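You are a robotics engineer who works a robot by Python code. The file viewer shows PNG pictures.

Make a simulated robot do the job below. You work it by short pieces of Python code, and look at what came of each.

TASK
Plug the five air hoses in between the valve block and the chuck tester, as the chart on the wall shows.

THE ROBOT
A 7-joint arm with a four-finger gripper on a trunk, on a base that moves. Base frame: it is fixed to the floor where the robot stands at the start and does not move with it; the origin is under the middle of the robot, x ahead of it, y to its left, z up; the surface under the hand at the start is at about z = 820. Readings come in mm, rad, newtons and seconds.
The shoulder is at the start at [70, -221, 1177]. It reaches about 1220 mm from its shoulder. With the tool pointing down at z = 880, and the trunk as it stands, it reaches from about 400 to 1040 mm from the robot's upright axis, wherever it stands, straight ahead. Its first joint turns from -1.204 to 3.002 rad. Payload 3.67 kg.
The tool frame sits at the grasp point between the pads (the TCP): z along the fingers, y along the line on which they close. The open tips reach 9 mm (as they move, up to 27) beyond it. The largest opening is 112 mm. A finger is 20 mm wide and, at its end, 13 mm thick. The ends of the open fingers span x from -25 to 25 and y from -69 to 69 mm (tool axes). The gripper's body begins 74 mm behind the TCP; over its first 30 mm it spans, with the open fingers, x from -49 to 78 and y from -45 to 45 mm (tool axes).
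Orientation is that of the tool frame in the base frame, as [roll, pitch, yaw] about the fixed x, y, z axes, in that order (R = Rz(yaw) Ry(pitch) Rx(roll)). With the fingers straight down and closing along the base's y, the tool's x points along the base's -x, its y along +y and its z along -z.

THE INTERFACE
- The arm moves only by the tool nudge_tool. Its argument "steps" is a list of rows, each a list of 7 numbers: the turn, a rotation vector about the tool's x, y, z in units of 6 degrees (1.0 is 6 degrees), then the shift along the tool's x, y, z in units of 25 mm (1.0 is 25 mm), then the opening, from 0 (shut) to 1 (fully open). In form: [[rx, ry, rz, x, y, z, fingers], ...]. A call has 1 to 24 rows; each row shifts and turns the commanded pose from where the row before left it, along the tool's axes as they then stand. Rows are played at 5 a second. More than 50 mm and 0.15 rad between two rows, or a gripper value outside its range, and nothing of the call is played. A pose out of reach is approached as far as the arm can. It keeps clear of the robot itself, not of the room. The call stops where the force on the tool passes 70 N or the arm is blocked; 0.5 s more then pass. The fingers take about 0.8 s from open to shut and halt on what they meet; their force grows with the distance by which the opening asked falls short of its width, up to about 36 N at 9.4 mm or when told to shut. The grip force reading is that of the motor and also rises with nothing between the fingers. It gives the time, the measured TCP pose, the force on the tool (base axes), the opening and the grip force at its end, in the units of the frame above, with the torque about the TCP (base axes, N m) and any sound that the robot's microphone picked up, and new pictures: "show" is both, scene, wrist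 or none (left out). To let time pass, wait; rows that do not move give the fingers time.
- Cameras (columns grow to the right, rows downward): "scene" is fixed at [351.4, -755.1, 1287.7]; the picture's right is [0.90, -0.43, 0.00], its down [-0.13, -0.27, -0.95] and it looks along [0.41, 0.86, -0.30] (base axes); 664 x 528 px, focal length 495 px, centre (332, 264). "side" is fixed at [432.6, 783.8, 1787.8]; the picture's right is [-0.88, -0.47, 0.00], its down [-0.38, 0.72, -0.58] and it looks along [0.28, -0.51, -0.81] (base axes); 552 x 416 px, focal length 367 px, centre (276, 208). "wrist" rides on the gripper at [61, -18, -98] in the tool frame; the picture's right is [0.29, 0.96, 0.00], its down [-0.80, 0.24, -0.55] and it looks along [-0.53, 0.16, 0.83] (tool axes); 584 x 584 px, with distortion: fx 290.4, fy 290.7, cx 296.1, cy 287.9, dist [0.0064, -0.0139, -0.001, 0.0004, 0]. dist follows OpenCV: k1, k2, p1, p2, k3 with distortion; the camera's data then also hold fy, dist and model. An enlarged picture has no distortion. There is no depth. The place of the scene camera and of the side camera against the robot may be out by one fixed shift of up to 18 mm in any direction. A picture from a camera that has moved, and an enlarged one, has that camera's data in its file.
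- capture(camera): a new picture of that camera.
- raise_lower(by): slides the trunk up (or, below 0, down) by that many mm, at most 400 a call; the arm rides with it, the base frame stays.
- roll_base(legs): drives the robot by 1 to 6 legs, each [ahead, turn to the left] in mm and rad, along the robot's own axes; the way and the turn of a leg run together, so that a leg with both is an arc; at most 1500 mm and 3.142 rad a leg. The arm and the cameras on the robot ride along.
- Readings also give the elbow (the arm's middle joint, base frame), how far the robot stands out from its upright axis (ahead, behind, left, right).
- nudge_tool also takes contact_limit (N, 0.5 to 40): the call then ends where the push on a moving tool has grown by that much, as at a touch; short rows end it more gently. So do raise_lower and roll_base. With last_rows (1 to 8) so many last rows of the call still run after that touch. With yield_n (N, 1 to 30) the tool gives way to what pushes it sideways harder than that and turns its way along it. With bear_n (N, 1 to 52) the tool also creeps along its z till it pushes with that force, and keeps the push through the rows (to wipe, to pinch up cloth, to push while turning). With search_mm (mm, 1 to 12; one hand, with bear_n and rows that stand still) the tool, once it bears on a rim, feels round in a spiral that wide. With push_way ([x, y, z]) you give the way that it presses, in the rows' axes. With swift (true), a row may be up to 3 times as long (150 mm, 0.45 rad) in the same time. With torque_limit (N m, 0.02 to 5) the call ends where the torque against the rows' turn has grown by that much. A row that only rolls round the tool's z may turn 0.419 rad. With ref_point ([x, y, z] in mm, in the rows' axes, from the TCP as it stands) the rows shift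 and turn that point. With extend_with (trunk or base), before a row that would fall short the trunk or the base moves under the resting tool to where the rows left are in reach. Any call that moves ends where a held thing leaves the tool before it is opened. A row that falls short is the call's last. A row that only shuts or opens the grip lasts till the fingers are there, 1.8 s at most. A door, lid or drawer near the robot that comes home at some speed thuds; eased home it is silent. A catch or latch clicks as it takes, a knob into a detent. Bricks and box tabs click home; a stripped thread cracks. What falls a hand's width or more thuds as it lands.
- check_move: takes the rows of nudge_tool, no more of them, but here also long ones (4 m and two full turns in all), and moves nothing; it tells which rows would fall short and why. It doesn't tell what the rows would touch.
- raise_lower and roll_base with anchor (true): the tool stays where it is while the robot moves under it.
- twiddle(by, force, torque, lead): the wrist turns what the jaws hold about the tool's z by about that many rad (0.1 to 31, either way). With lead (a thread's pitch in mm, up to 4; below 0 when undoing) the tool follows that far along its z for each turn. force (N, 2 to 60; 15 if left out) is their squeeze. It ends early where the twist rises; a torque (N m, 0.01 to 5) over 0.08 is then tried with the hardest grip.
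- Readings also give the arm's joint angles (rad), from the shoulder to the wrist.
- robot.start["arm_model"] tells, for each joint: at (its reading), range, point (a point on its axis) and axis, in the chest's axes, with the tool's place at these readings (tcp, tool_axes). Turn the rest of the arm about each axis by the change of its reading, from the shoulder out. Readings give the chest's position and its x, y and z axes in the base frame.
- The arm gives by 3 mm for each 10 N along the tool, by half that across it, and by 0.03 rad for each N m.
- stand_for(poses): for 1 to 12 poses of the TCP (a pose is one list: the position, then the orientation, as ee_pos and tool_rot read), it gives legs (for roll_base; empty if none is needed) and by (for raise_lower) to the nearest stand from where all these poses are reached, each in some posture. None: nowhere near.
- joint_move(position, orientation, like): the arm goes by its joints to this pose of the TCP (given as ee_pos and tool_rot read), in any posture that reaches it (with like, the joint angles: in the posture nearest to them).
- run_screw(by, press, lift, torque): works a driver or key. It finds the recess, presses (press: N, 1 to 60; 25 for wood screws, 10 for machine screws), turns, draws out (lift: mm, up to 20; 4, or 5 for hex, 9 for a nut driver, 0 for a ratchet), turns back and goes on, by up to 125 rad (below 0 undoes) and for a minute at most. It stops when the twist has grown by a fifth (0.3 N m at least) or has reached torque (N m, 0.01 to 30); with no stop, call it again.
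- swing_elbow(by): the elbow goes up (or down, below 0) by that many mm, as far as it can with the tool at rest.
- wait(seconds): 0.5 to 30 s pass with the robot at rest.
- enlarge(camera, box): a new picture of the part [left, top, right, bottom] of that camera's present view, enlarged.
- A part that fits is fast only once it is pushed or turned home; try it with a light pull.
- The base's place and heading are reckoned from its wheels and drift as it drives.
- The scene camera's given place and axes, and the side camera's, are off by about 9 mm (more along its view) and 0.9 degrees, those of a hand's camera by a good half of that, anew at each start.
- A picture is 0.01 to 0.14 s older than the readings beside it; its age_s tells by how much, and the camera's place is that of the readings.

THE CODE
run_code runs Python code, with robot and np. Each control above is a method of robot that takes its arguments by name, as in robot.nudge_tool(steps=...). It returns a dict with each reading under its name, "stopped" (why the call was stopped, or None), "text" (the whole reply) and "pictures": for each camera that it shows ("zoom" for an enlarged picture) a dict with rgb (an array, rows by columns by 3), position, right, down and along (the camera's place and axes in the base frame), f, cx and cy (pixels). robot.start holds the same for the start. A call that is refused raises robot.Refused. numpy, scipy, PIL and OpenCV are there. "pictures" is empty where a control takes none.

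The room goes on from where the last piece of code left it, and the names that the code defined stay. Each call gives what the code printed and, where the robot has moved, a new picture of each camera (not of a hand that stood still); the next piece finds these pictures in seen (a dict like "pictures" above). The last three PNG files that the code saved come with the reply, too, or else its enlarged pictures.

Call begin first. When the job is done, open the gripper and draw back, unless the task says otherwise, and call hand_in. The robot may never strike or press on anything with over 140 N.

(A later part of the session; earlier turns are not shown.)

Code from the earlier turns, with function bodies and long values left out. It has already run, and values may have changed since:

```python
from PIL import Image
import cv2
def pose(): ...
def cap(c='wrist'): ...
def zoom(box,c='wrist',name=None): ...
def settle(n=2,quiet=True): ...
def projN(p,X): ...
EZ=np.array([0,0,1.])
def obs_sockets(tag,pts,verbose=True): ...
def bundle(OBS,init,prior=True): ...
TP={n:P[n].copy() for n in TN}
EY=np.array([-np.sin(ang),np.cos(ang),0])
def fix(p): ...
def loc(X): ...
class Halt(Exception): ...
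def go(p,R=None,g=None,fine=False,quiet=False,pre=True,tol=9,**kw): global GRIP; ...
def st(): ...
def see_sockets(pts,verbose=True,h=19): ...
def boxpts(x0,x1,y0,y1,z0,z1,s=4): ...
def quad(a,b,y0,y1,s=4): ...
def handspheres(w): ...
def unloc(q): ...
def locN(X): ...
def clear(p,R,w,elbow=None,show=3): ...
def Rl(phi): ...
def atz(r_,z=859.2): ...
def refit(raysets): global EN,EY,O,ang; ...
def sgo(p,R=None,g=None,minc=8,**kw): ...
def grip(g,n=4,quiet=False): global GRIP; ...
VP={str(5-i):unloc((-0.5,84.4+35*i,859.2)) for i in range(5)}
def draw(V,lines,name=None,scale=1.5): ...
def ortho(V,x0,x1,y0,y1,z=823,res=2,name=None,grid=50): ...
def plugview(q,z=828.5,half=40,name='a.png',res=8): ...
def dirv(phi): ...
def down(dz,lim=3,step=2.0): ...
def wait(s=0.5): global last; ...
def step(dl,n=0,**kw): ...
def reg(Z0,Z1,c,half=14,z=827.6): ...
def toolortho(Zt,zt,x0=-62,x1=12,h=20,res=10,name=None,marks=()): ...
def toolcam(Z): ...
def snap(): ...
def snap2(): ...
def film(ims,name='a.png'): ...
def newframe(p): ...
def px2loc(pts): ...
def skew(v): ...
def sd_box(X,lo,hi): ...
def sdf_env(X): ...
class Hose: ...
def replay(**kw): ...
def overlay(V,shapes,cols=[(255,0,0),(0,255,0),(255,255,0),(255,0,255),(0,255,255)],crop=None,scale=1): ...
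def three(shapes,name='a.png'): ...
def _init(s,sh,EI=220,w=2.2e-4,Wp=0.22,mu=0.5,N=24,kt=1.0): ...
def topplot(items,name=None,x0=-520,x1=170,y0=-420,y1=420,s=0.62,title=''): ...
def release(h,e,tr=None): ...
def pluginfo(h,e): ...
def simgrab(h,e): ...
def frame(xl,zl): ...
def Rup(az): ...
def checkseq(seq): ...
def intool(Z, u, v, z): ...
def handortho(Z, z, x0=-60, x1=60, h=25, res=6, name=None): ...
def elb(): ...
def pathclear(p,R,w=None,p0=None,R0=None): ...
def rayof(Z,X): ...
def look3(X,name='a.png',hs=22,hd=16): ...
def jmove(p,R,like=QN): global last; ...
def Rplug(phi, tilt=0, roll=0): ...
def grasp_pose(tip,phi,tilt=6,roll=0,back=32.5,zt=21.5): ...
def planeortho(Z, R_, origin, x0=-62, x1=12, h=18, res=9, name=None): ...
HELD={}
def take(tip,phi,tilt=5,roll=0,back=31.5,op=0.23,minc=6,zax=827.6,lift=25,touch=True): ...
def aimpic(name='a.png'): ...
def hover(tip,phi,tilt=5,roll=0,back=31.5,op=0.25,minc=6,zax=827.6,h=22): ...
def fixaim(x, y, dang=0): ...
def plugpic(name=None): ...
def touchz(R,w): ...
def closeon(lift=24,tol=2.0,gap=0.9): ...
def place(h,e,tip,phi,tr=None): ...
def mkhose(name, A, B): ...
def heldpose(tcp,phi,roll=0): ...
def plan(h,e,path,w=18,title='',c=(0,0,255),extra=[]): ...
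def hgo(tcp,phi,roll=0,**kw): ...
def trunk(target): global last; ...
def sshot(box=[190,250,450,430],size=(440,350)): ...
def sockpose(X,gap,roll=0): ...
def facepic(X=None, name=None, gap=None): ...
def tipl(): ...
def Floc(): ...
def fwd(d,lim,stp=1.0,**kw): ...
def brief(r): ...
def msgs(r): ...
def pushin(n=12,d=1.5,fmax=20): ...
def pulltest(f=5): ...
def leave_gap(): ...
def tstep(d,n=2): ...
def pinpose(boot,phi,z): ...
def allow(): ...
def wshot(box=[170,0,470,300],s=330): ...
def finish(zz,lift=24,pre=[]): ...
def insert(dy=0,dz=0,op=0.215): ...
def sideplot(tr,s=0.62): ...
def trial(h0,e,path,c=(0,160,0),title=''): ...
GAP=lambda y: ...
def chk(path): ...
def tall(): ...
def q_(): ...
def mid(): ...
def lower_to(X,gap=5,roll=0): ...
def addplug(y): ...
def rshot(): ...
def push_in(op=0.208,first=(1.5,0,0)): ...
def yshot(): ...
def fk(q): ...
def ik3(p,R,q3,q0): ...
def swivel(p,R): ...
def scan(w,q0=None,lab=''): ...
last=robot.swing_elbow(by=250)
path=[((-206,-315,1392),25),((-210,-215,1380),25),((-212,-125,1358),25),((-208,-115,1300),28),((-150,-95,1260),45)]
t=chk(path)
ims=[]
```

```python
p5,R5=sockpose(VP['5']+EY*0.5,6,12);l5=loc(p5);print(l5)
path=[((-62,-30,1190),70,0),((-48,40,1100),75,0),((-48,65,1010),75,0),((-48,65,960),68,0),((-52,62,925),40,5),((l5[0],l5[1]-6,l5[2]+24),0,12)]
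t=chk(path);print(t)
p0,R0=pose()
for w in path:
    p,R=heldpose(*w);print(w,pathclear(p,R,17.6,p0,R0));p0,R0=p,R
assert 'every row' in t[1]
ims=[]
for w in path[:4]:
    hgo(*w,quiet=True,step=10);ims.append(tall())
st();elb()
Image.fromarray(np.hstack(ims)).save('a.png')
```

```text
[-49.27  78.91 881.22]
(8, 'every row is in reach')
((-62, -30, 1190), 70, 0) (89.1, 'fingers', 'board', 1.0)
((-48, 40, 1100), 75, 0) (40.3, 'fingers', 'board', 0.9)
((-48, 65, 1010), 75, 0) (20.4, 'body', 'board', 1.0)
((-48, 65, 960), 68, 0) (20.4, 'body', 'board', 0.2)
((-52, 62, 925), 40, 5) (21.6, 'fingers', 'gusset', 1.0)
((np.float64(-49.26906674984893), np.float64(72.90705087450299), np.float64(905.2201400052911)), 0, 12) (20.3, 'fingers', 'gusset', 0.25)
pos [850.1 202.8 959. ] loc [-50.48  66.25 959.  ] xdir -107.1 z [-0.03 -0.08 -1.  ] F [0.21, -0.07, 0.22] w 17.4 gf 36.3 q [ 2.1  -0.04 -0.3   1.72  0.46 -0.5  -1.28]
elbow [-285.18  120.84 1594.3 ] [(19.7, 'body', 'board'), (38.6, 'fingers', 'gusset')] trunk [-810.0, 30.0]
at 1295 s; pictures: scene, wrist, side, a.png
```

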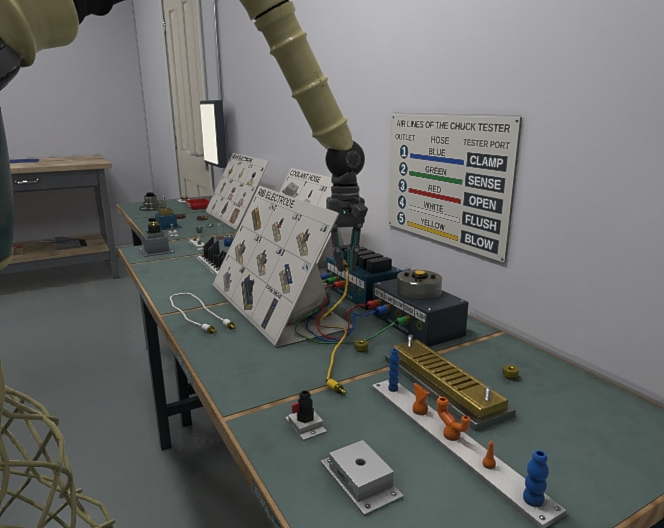

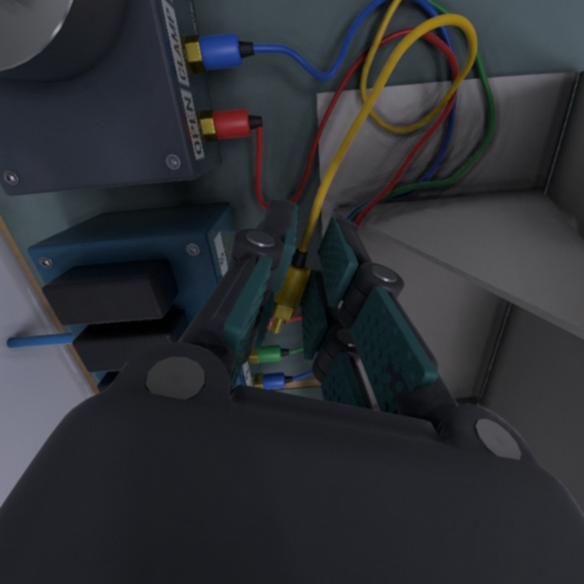

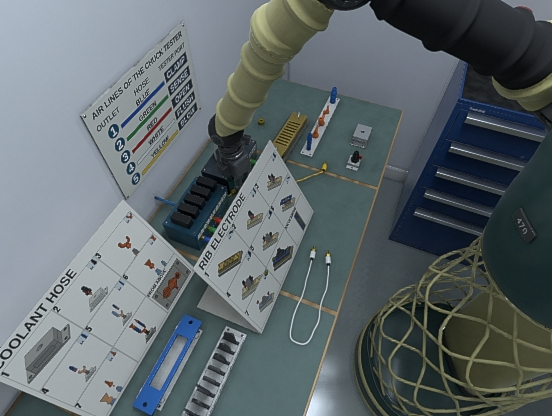

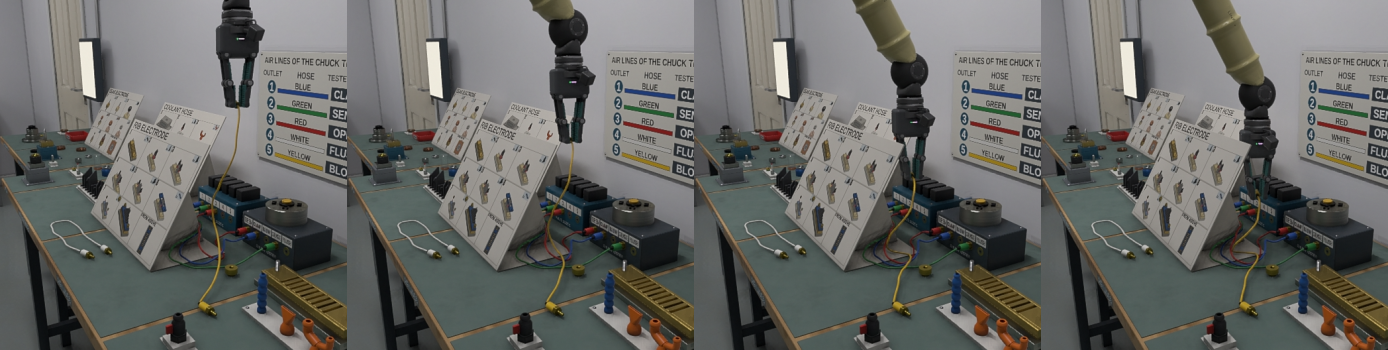

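```python
ims=[]
for w in path[4:]:
    hgo(*w,step=8);ims.append(sshot([260,250,420,410],(400,320)))
lower_to(VP['5']+EY*0.5,6,12);ims.append(sshot([260,250,420,410],(400,320)))
Image.fromarray(np.hstack(ims)).save('b.png')
```

```text
pos [851.5 198.  924.7] loc [-49.46  61.36 924.7 ] xdir -135.0 z [-0.12  0.   -0.99] F [0.02, -0.05, -0.09] w 17.4 gf 35.7 q [ 2.02 -0.02 -0.34  1.66  0.65 -0.61 -0.98]
    path clearance (21.6, 'body', 'board', 0.17) now [(21.1, 'fingers', 'valve')]
pos [848.3 209.9 906.2] loc [-51.73  73.47 906.2 ] xdir -174.9 z [-0.1   0.2  -0.97] F [-0.09, 0.18, -0.5] w 17.4 gf 35.8 q [ 2.    0.06 -0.31  1.68  0.96 -0.59 -0.61]
    path clearance (20.8, 'fingers', 'valve', 0.25) now [(18.6, 'cam', 'board')]
[ -3.03  85.58 854.99] [-0.11 -0.08  0.19]
at 1305 s; pictures: scene, wrist, side, a.png, b.png
```

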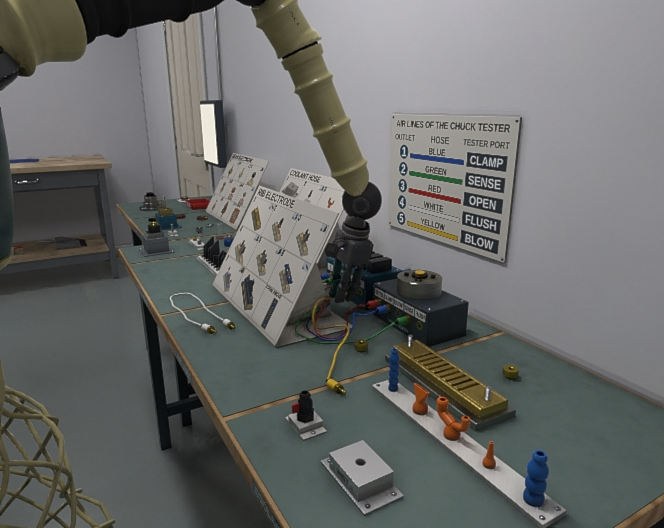

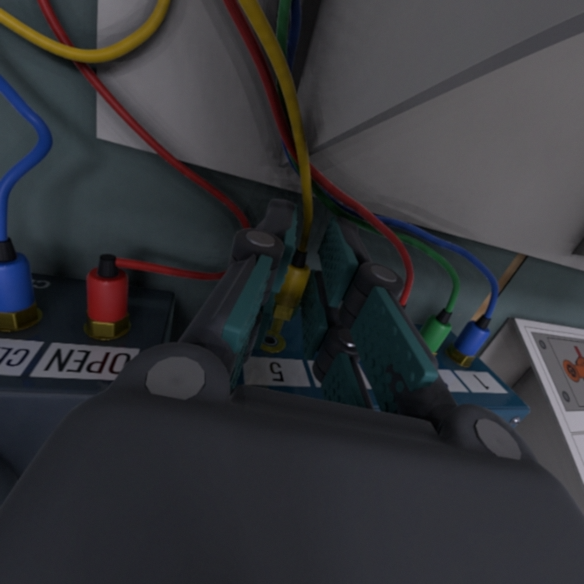

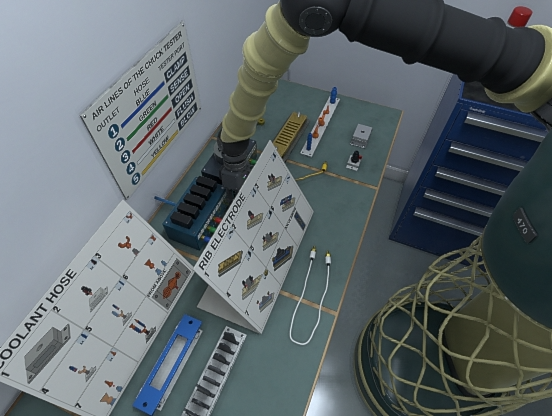

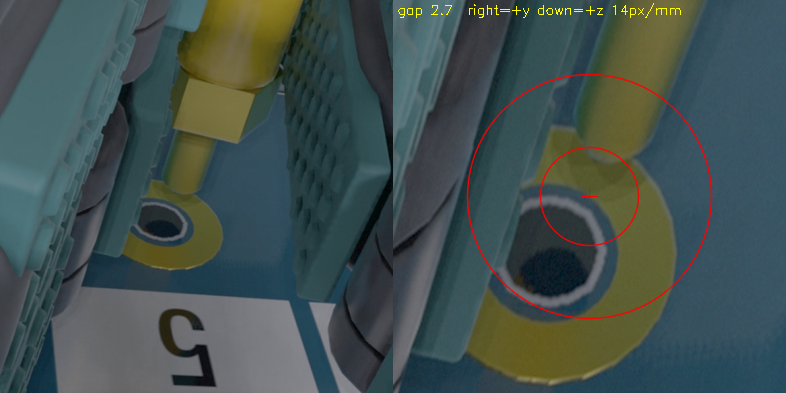

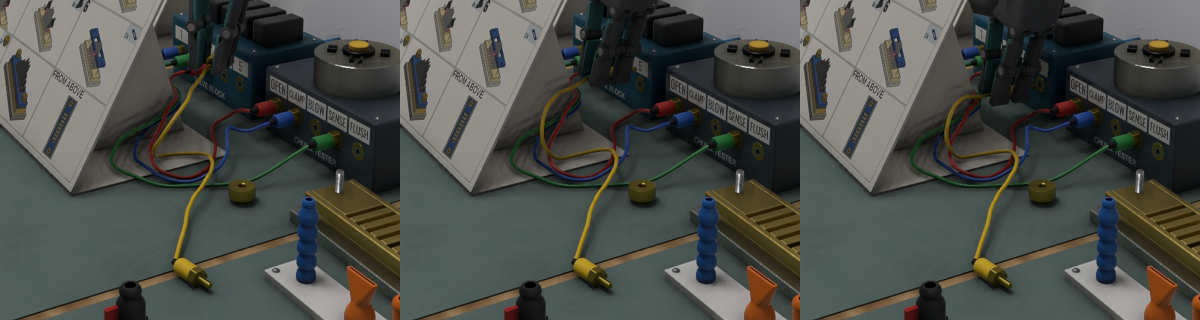

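```python
step((-1,-2.2,4.3),3);print(tipl(),Floc());a=facepic()
settle(3);print(tipl(),Floc())
Image.fromarray(a).save('a.png')
```

```text
[ -7.35  81.66 860.85] [-0.26  0.01  0.11]
[ -7.34  81.74 860.91] [ 0.27 -0.27 -0.25]
at 1306 s; pictures: scene, wrist, side, a.png
```

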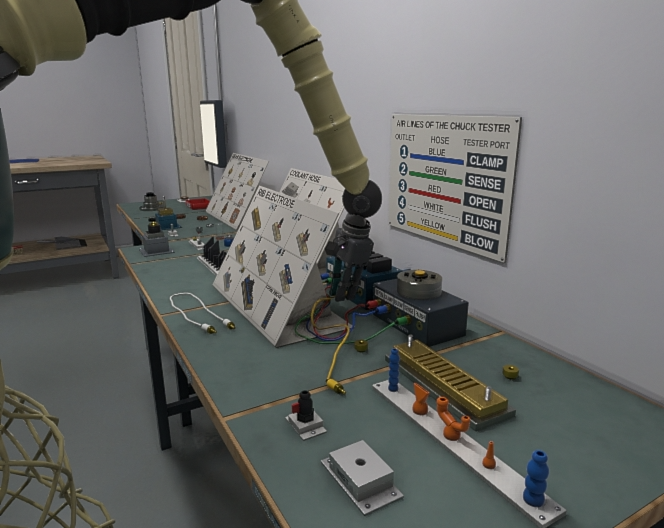

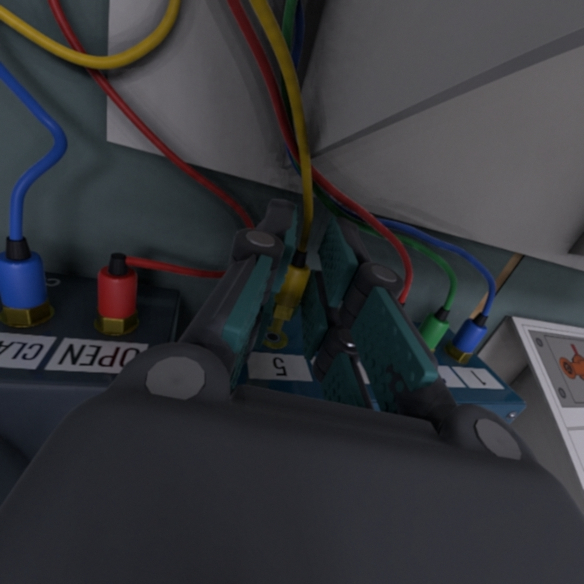

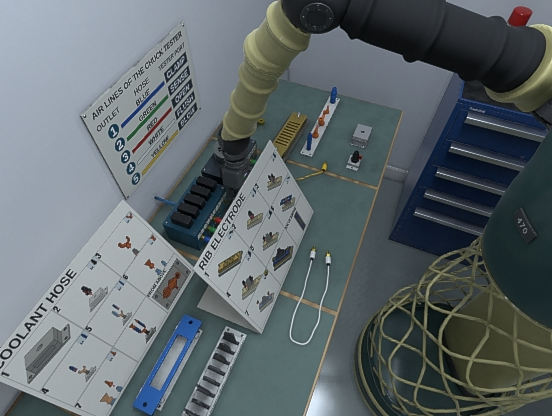

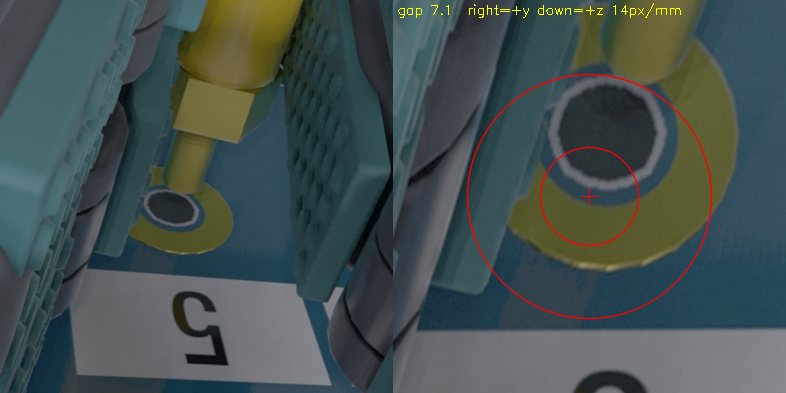

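```python
def rawface(): return cv2.resize((255*(zoom([250,310,300,360])['rgb']/255.)**0.6).astype(np.uint8),(250,250),interpolation=cv2.INTER_AREA)
def creep(first,n=6):
    ims=[]
    for k in range(n):
        step(first if k==0 else (1,0,0),3);F=Floc();print(k,tipl(),F);ims.append(rawface())
        if F[0]<-1.2: break
    Image.fromarray(np.hstack(ims[-5:])).save('b.png');facepic(gap=0,name='a.png')
creep((1.5,0.2,-1.4))
```

```text
0 [ -4.09  82.19 860.21] [ 0.35  0.41 -0.14]
1 [ -3.72  81.86 860.71] [ 0.06  0.4  -0.11]
2 [ -2.95  82.7  861.61] [0.06 0.38 0.26]
3 [ -1.98  82.29 861.29] [-0.17  0.   -0.35]
4 [ -1.63  82.03 860.81] [-0.11 -0.06 -0.33]
5 [ -0.11  83.52 860.91] [-0.13 -0.03 -0.5 ]
at 1312 s; pictures: scene, wrist, side, b.png, a.png
```

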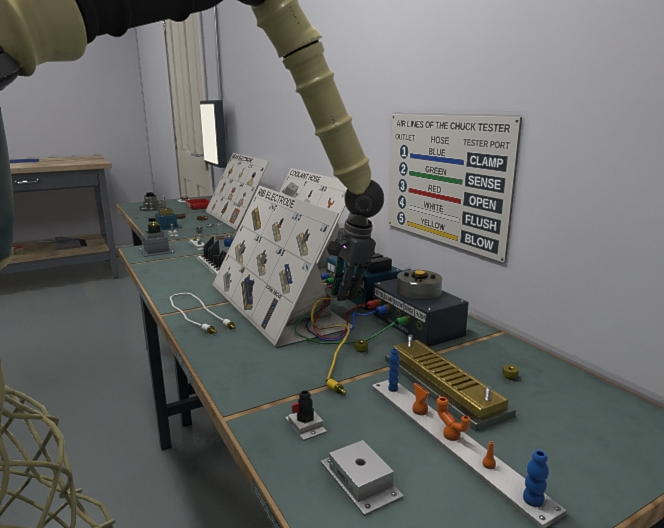

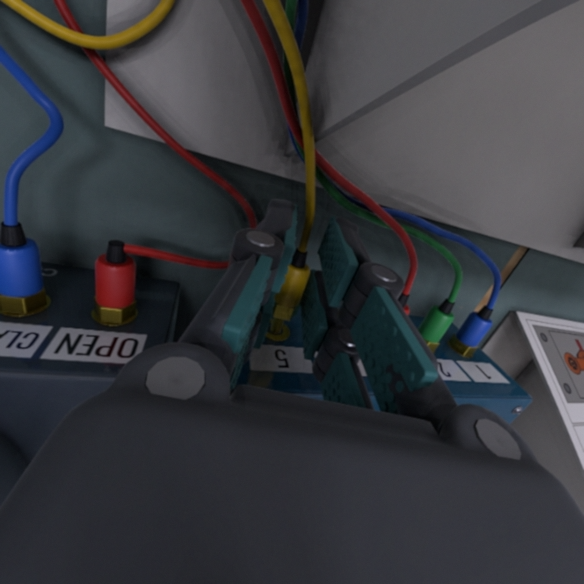

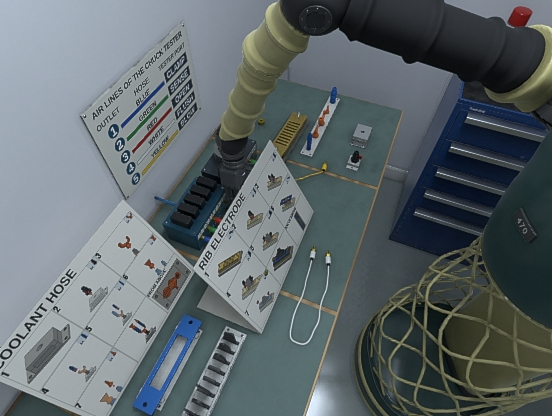

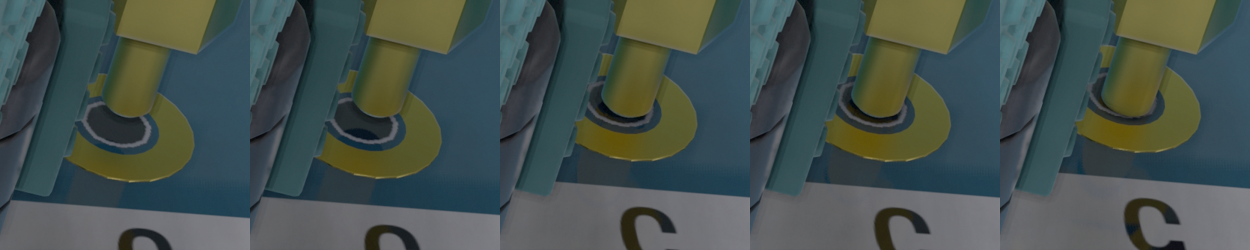

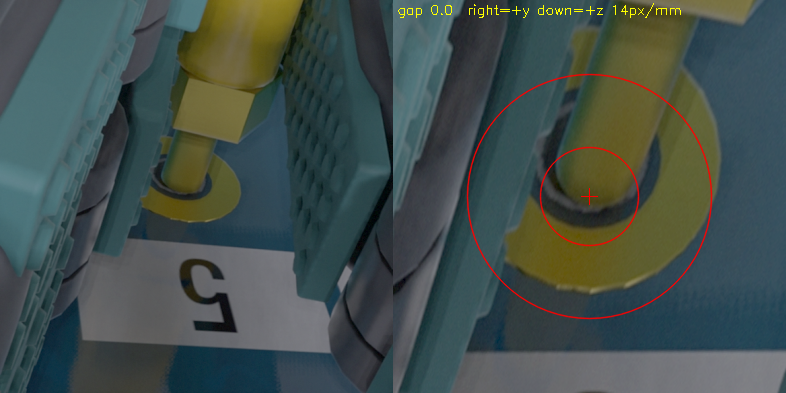

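```python
push_in(op=0.21,first=(1.2,0,-0.4))
```

```text
0 [  0.74  82.61 860.7 ] [-1.69 -0.08  0.74] []
1 [  2.59  81.95 859.91] [-0.91  0.59 -1.49] []
2 [  3.8   82.09 860.44] [-3.29 -0.2  -1.28] []
3 [  4.73  82.44 860.44] [-4.77  0.26 -1.14] []
10 [ 13.75  82.49 861.09] [-10.31   0.44   2.18] ['heard: snap']
home [ 14.08  82.83 859.8 ] [-20.54   0.9    1.25] snap True
pull [ 13.95  82.87 859.92] [ 5.78 -0.48 -1.31] []
relaxed [ 13.99  82.76 859.93] [ 1.3  -0.14  1.19]
23.1 [ 0.4  -0.04  0.13]
at 1340 s; pictures: scene, wrist, side, a.png
```

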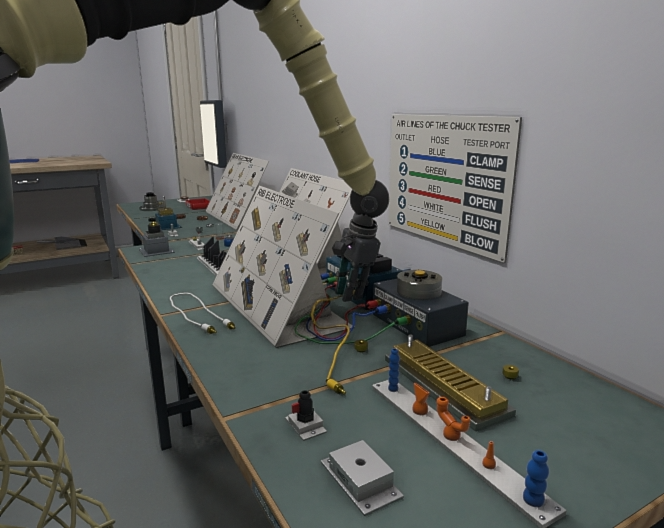

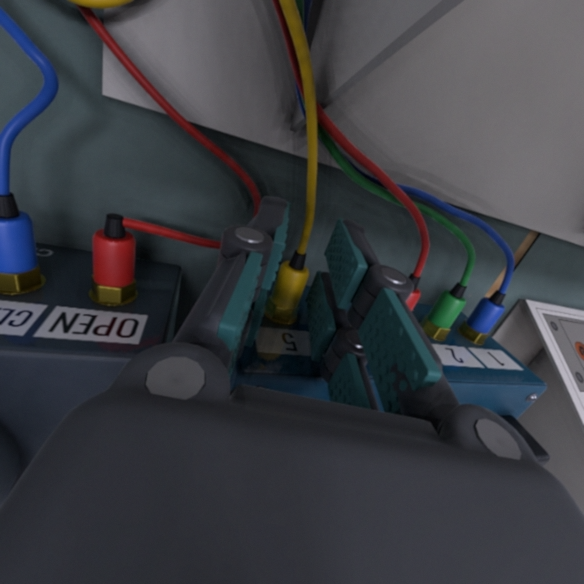

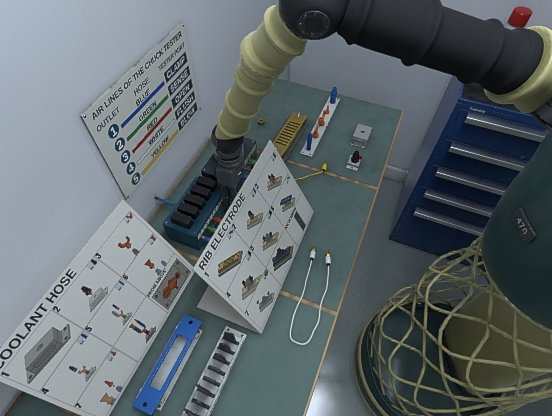

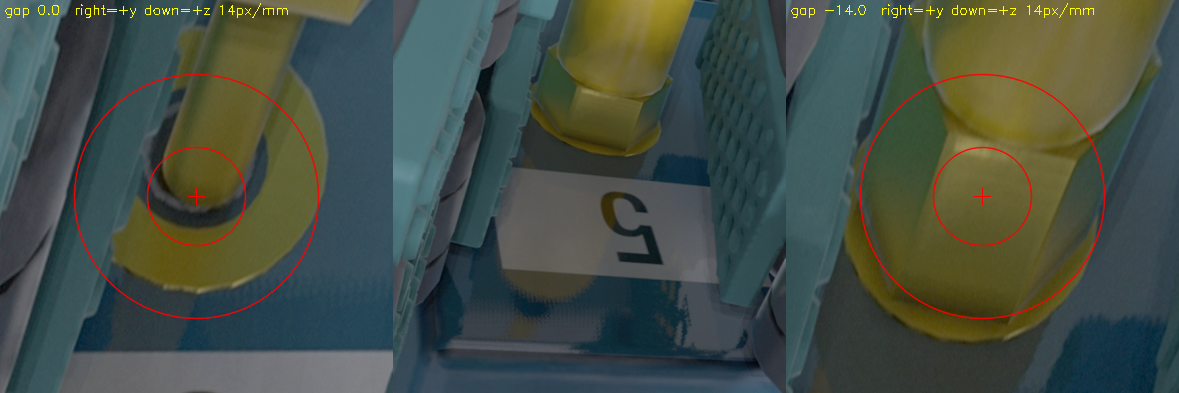

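```python
step((-3,-3,14),0);step((-8,-3,12),1)
sgo(unloc((-50,62,928)),Rplug(40,5,5),step=15,quiet=True)
sgo(unloc((-48,55,968)),Rplug(70,5),step=20,quiet=True)
sgo(unloc((-48,-20,980)),Rplug(75,5),step=25,quiet=True)
sgo(unloc((-65,-110,990)),Rplug(70,3),step=25,quiet=True)
addplug(84.4)
grip(0.5,4,quiet=True)
sgo(unloc((-200,-160,1000)),Rplug(10,0),step=25,quiet=True)
trunk(150)
sgo(unloc((-225,-205,970)),Rplug(-50,0),step=25);elb()
V=fix(cap());ortho(V,-330,20,-290,120,z=825,res=2,name='b.png')
Z=plugview((-240,-210),z=827,half=65,res=5,name='a.png')
```

```text
pos [697.4 -82.8 969. ] loc [-224.67 -206.77  969.  ] xdir 134.5 z [ 0. -0. -1.] F [-0.73, -0.24, 0.21] w 55.9 gf 0.0 q [ 2.38  0.05 -0.77  2.27  1.13 -0.53 -0.37]
    path clearance (76.7, 'fingers', 'rack', 1.0) now [(75.3, 'fingers', 'rack')]
elbow [-340.05   25.78 1598.  ] [(75.3, 'fingers', 'rack'), (139.3, 'fingers', 'elec')] trunk [-690.0, 150.0]
at 1360 s; pictures: scene, wrist, side, b.png, a.png
```

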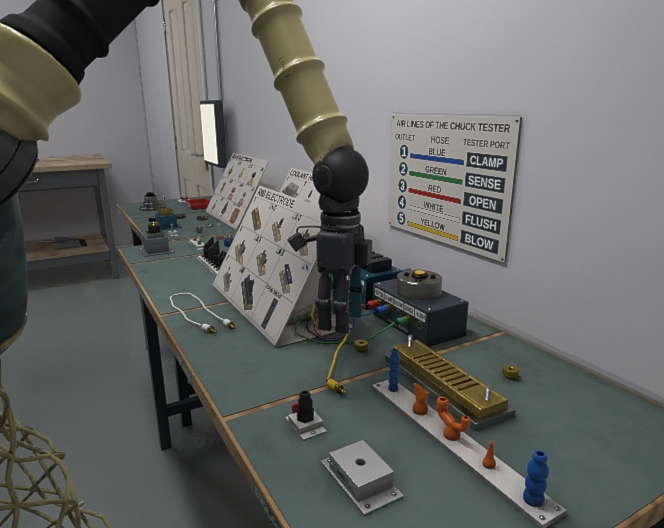

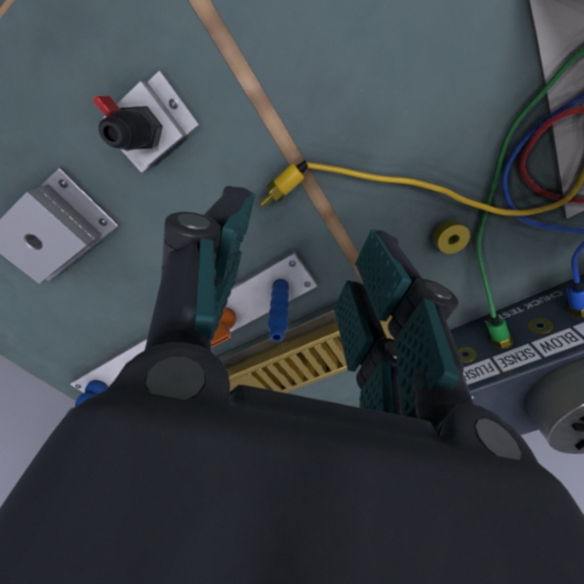

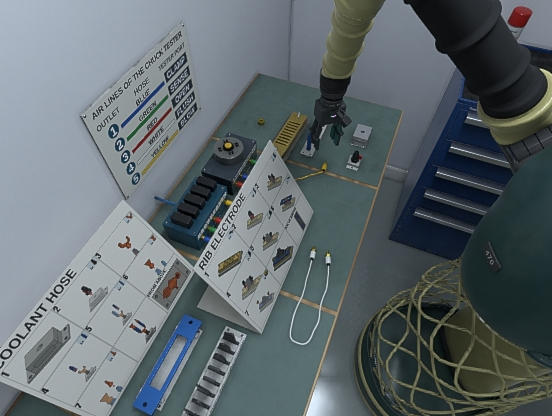

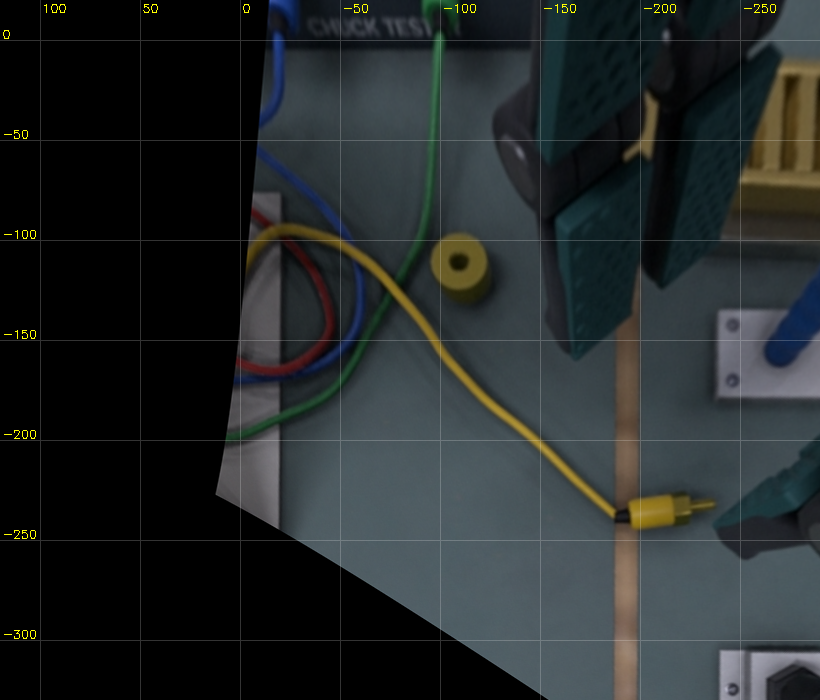

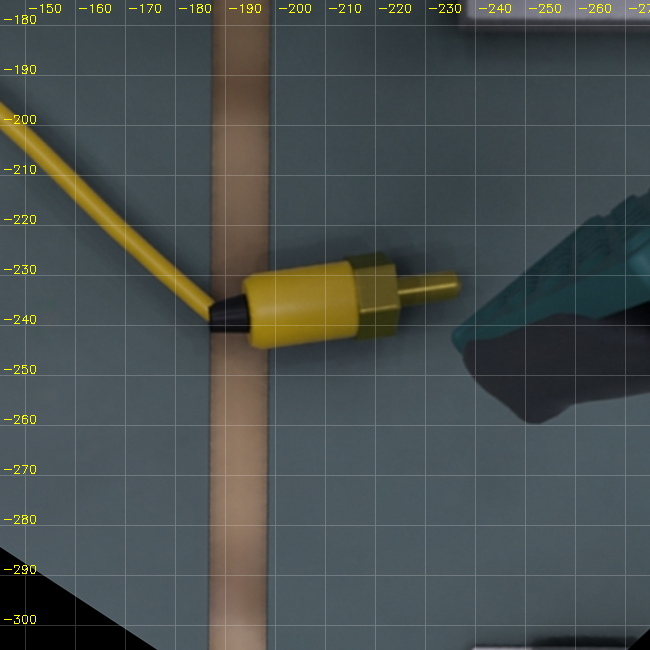

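```python
trunk(175)
hover((-232,-236.5),-82.5,tilt=5,h=24);elb()
```

```text
pos [681.3 -69.7 874.1] loc [-239.71 -192.48  874.1 ] xdir 102.2 z [-0.02  0.09 -1.  ] F [-0.22, 0.32, -0.02] w 28.2 gf 0.1 q [ 2.26  0.13 -0.71  2.26  1.37 -0.55 -0.04]
    path clearance (52.5, 'fingers', 'rack', 1.0) now [(50.9, 'fingers', 'rack')]
at grasp (45.2, 'body', 'rack', 1.0)
elbow [-290.24    3.08 1522.3 ] [(50.9, 'fingers', 'rack'), (59.2, 'body', 'rack')] trunk [-665.0, 175.0]
at 1365 s; pictures: scene, wrist, side, a.png
```

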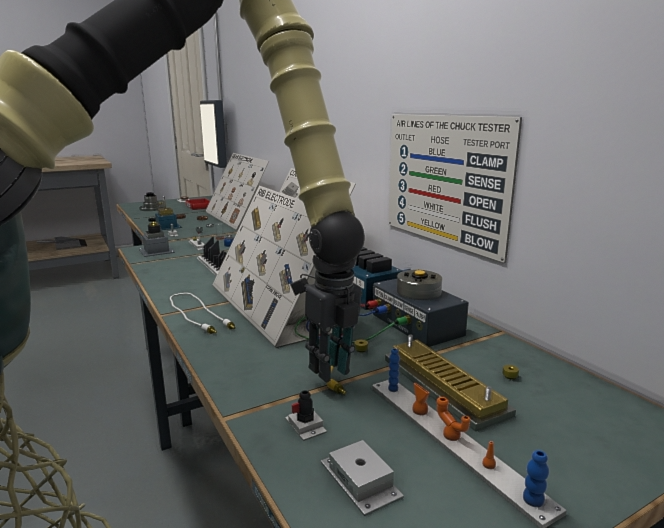

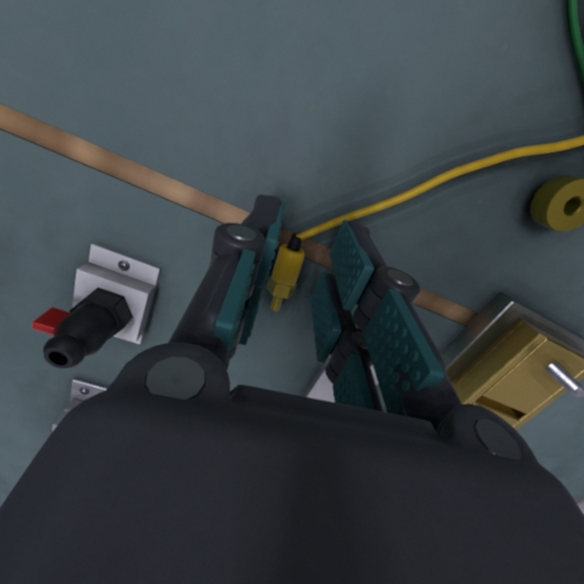

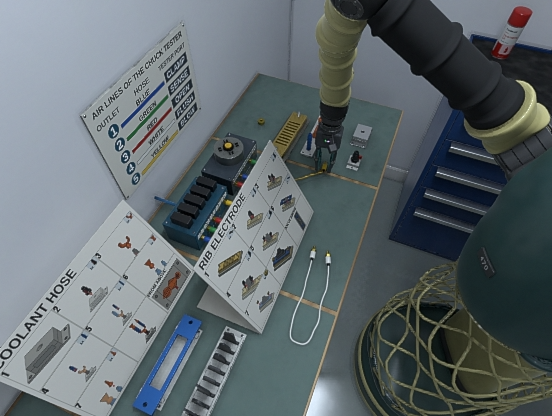

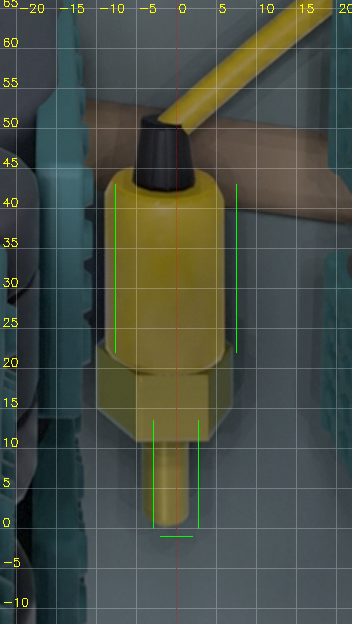

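```python
fixaim(1.0,-1.1,-0.3)
closeon(lift=16)
```

```text
t 1370.4 F [0.6, 0.6, 1.7] ['stopped in row 17: the force on the tool changed by as much as was asked; the commanded pose now lies on the r']
touch z 850.2 planned 849.8 [0.6, 0.6, 1.7]
pos [680.6 -69.3 851.2] loc [-240.38 -192.02  851.2 ] xdir 102.2 z [-0.02  0.09 -1.  ] F [-0.11, 0.1, 0.0] w 17.4 gf 35.5 q [ 2.23  0.17 -0.67  2.25  1.44 -0.51 -0.09]
pos [681.6 -68.4 865.7] loc [-239.32 -191.2   865.7 ] xdir 102.2 z [-0.02  0.09 -1.  ] F [-0.26, -0.18, -0.23] w 17.4 gf 36.0 q [ 2.25  0.15 -0.69  2.25  1.4  -0.53 -0.06]
tip in tool [-46.38   1.3   18.77]
at 1374 s; pictures: scene, wrist, side, a.png
```

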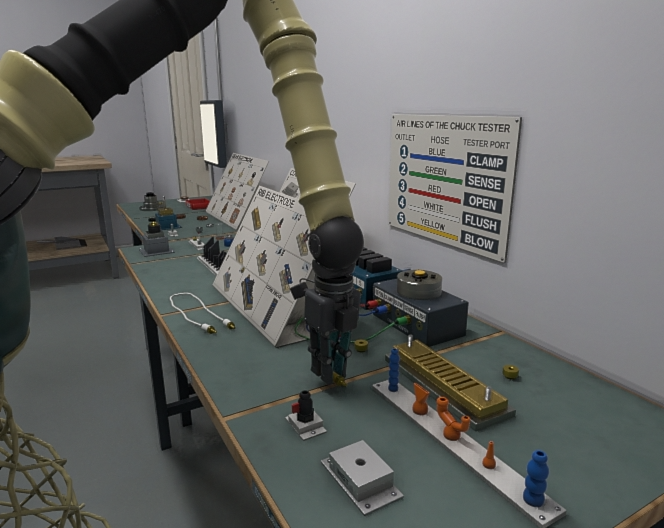

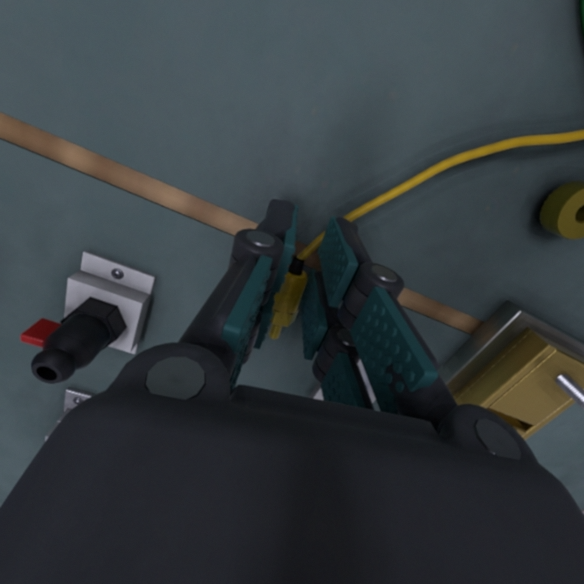

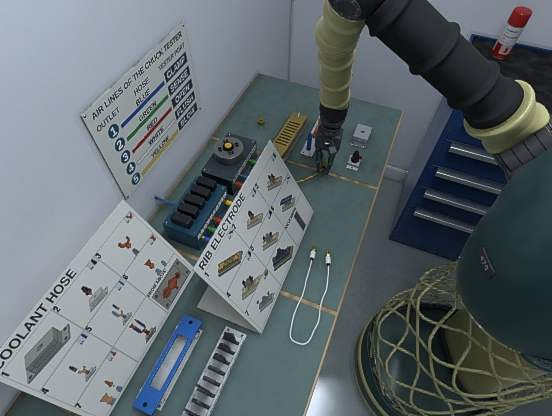

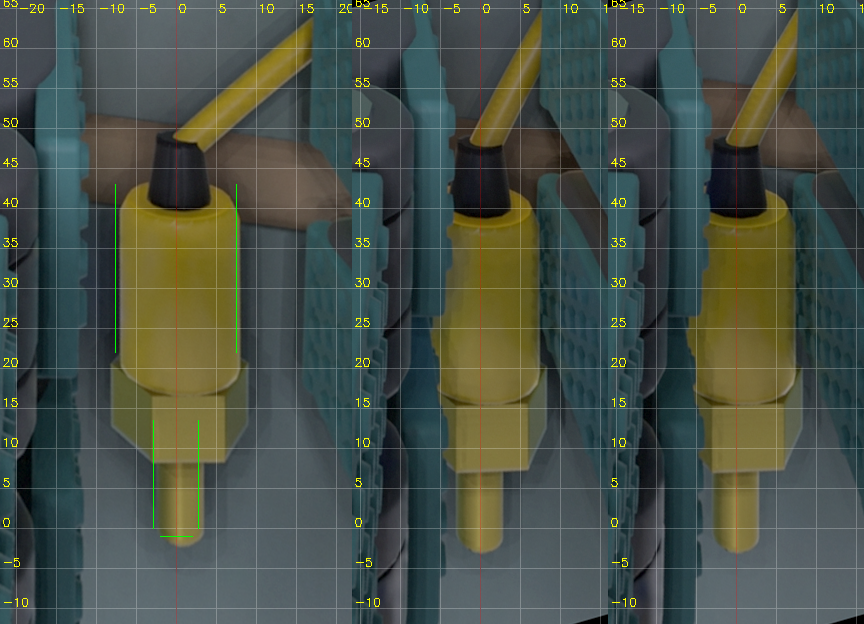

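```python
HELD['o']=HELD['o']-1.8*HELD['B'][:,0]
path=[((-268,-205,885),-82),((-250,-170,890),-55),((-195,-150,900),-30),((-130,-115,910),-10)]
t=chk(path);print(t);assert 'every row' in t[1]
ims=[]
for w in path:
    hgo(*w,quiet=True);ims.append(sshot([230,250,450,400],(440,300)))
st();elb()
Image.fromarray(np.vstack([np.hstack(ims[:2]),np.hstack(ims[2:])])).save('a.png')
```

```text
(5, 'every row is in reach')
pos [783.9  17.  908.5] loc [-130.76 -113.91  908.5 ] xdir 174.8 z [-0.09  0.02 -1.  ] F [-0.29, 0.09, -0.13] w 17.4 gf 35.7 q [ 2.26  0.01 -0.62  2.01  0.89 -0.65 -0.62]
elbow [-312.55   70.3  1526.  ] [(43.6, 'fingers', 'nut'), (52.3, 'body', 'board')] trunk [-666.0, 174.0]
at 1384 s; pictures: scene, wrist, side, a.png
```

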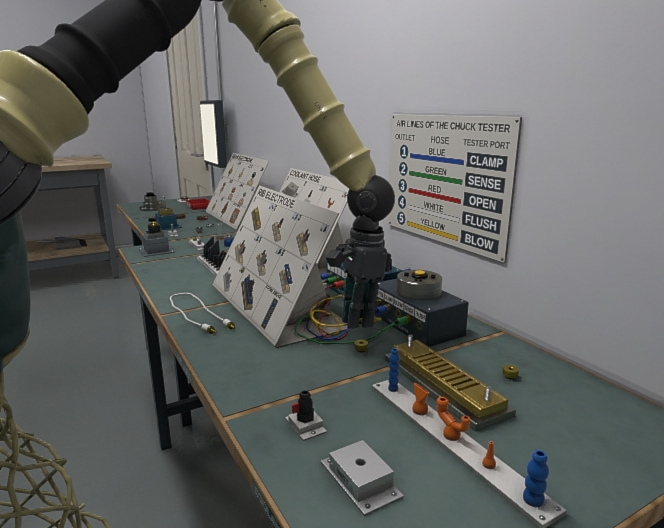

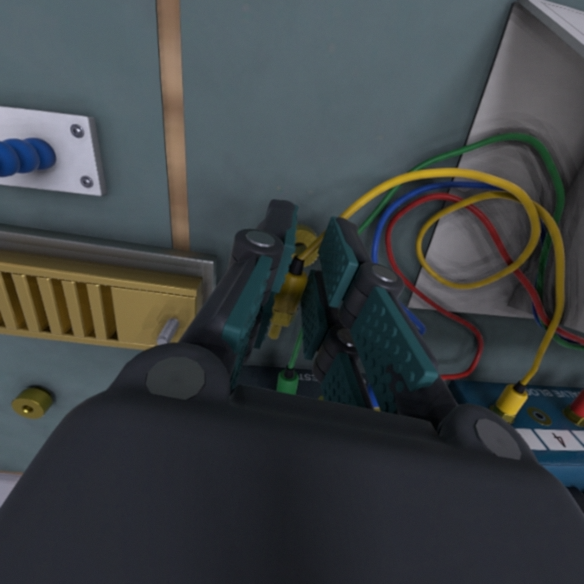

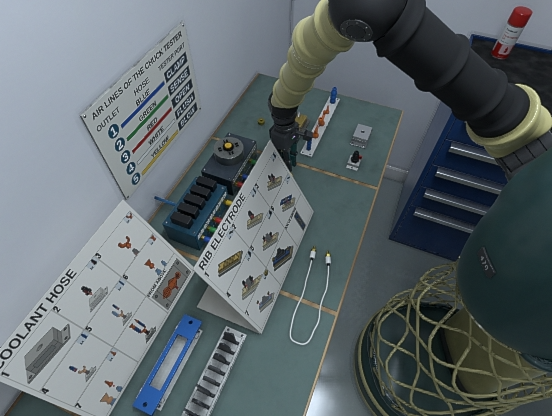

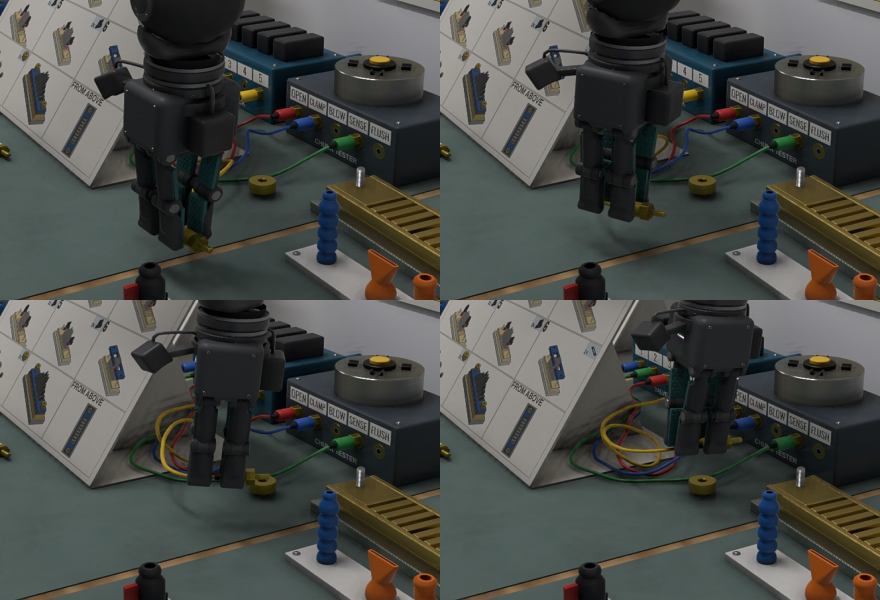

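```python
hgo((-78,-82,912),0)
p,R=sockpose(TP['BLOW']+EY*0.5,7)
sgo(p+EZ*24,R,step=10,minc=5)
i0=wshot([170,100,470,400],393);print(tipl())
a=facepic()
Image.fromarray(np.hstack([i0,a])).save('a.png')
```

```text
pos [835.2  52.2 913. ] loc [-76.91 -82.76 913.  ] xdir -175.7 z [-0.08 -0.01 -1.  ] F [-0.04, 0.34, -0.31] w 17.4 gf 36.0 q [ 2.21 -0.04 -0.61  1.88  0.83 -0.7  -0.64]
    path clearance (25.6, 'fingers', 'plugs', 1.0) now [(25.6, 'fingers', 'plugs')]
pos [857.1  67.1 904.8] loc [-53.93 -69.58 904.8 ] xdir -175.7 z [-0.09 -0.   -1.  ] F [0.04, -0.29, -0.2] w 17.4 gf 35.6 q [ 2.17 -0.04 -0.6   1.81  0.81 -0.74 -0.59]
    path clearance (12.2, 'fingers', 'plugs', 1.0) now [(11.1, 'fingers', 'plugs')]
[ -7.62 -68.29 881.94]
at 1388 s; pictures: scene, wrist, side, a.png
```

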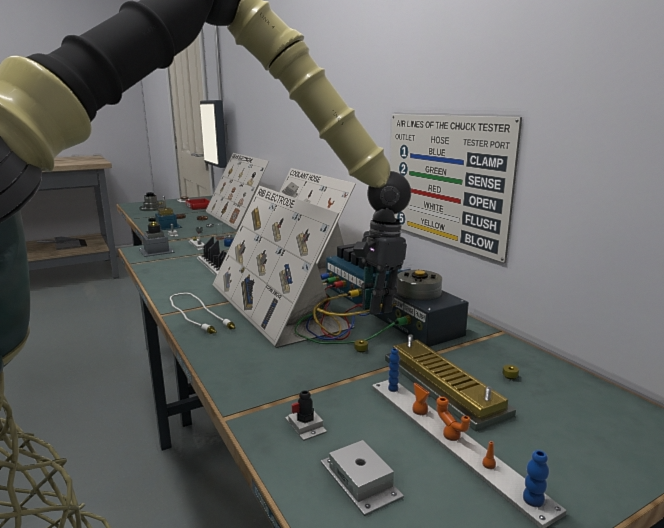

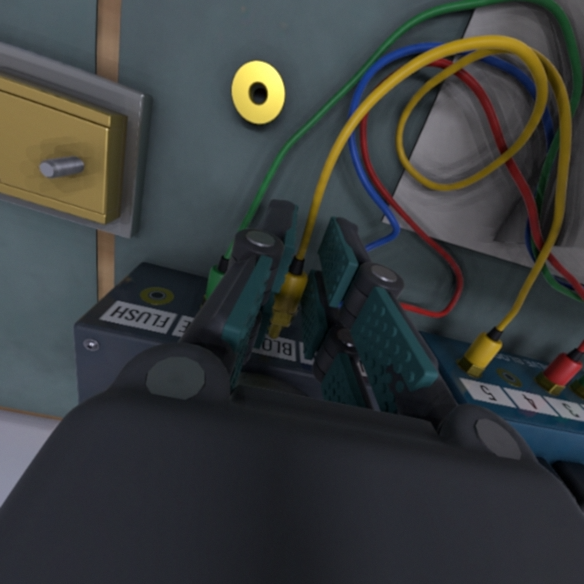

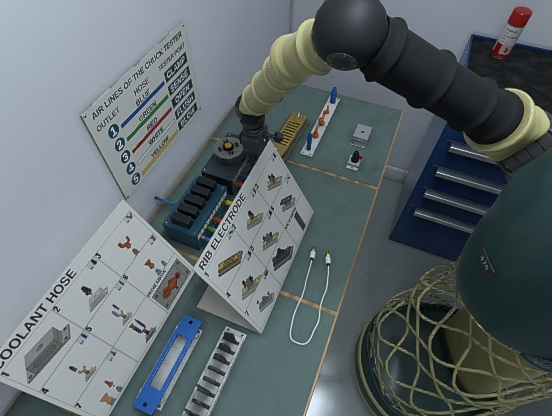

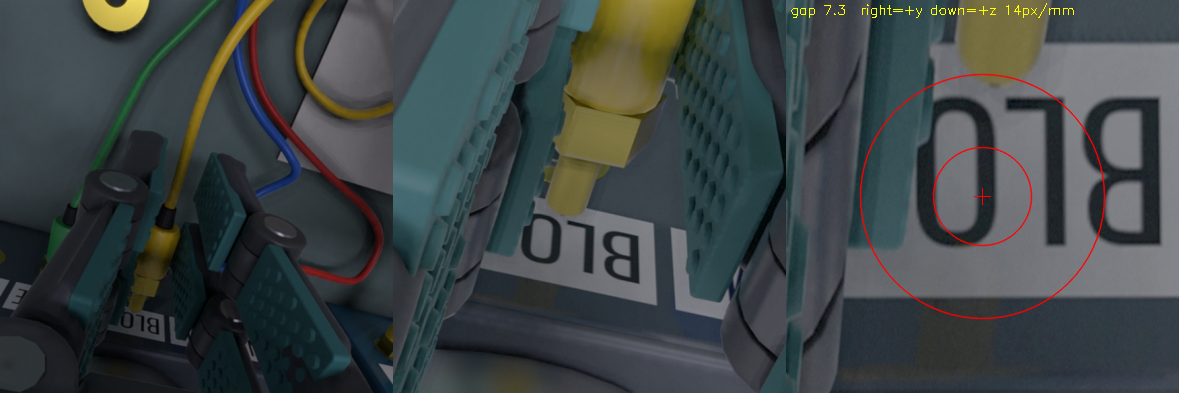

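```python
step((0,0,-8),1);print(Floc());step((0,0,-7),1);print(Floc());step((0,0,-7),3);print(tipl(),Floc())
facepic(name='a.png');
```

```text
[0.27 0.88 0.1 ]
[-0.02 -0.2  -0.9 ]
[ -5.89 -69.33 861.14] [-0.13  0.04 -0.27]
at 1390 s; pictures: scene, wrist, side, a.png
```

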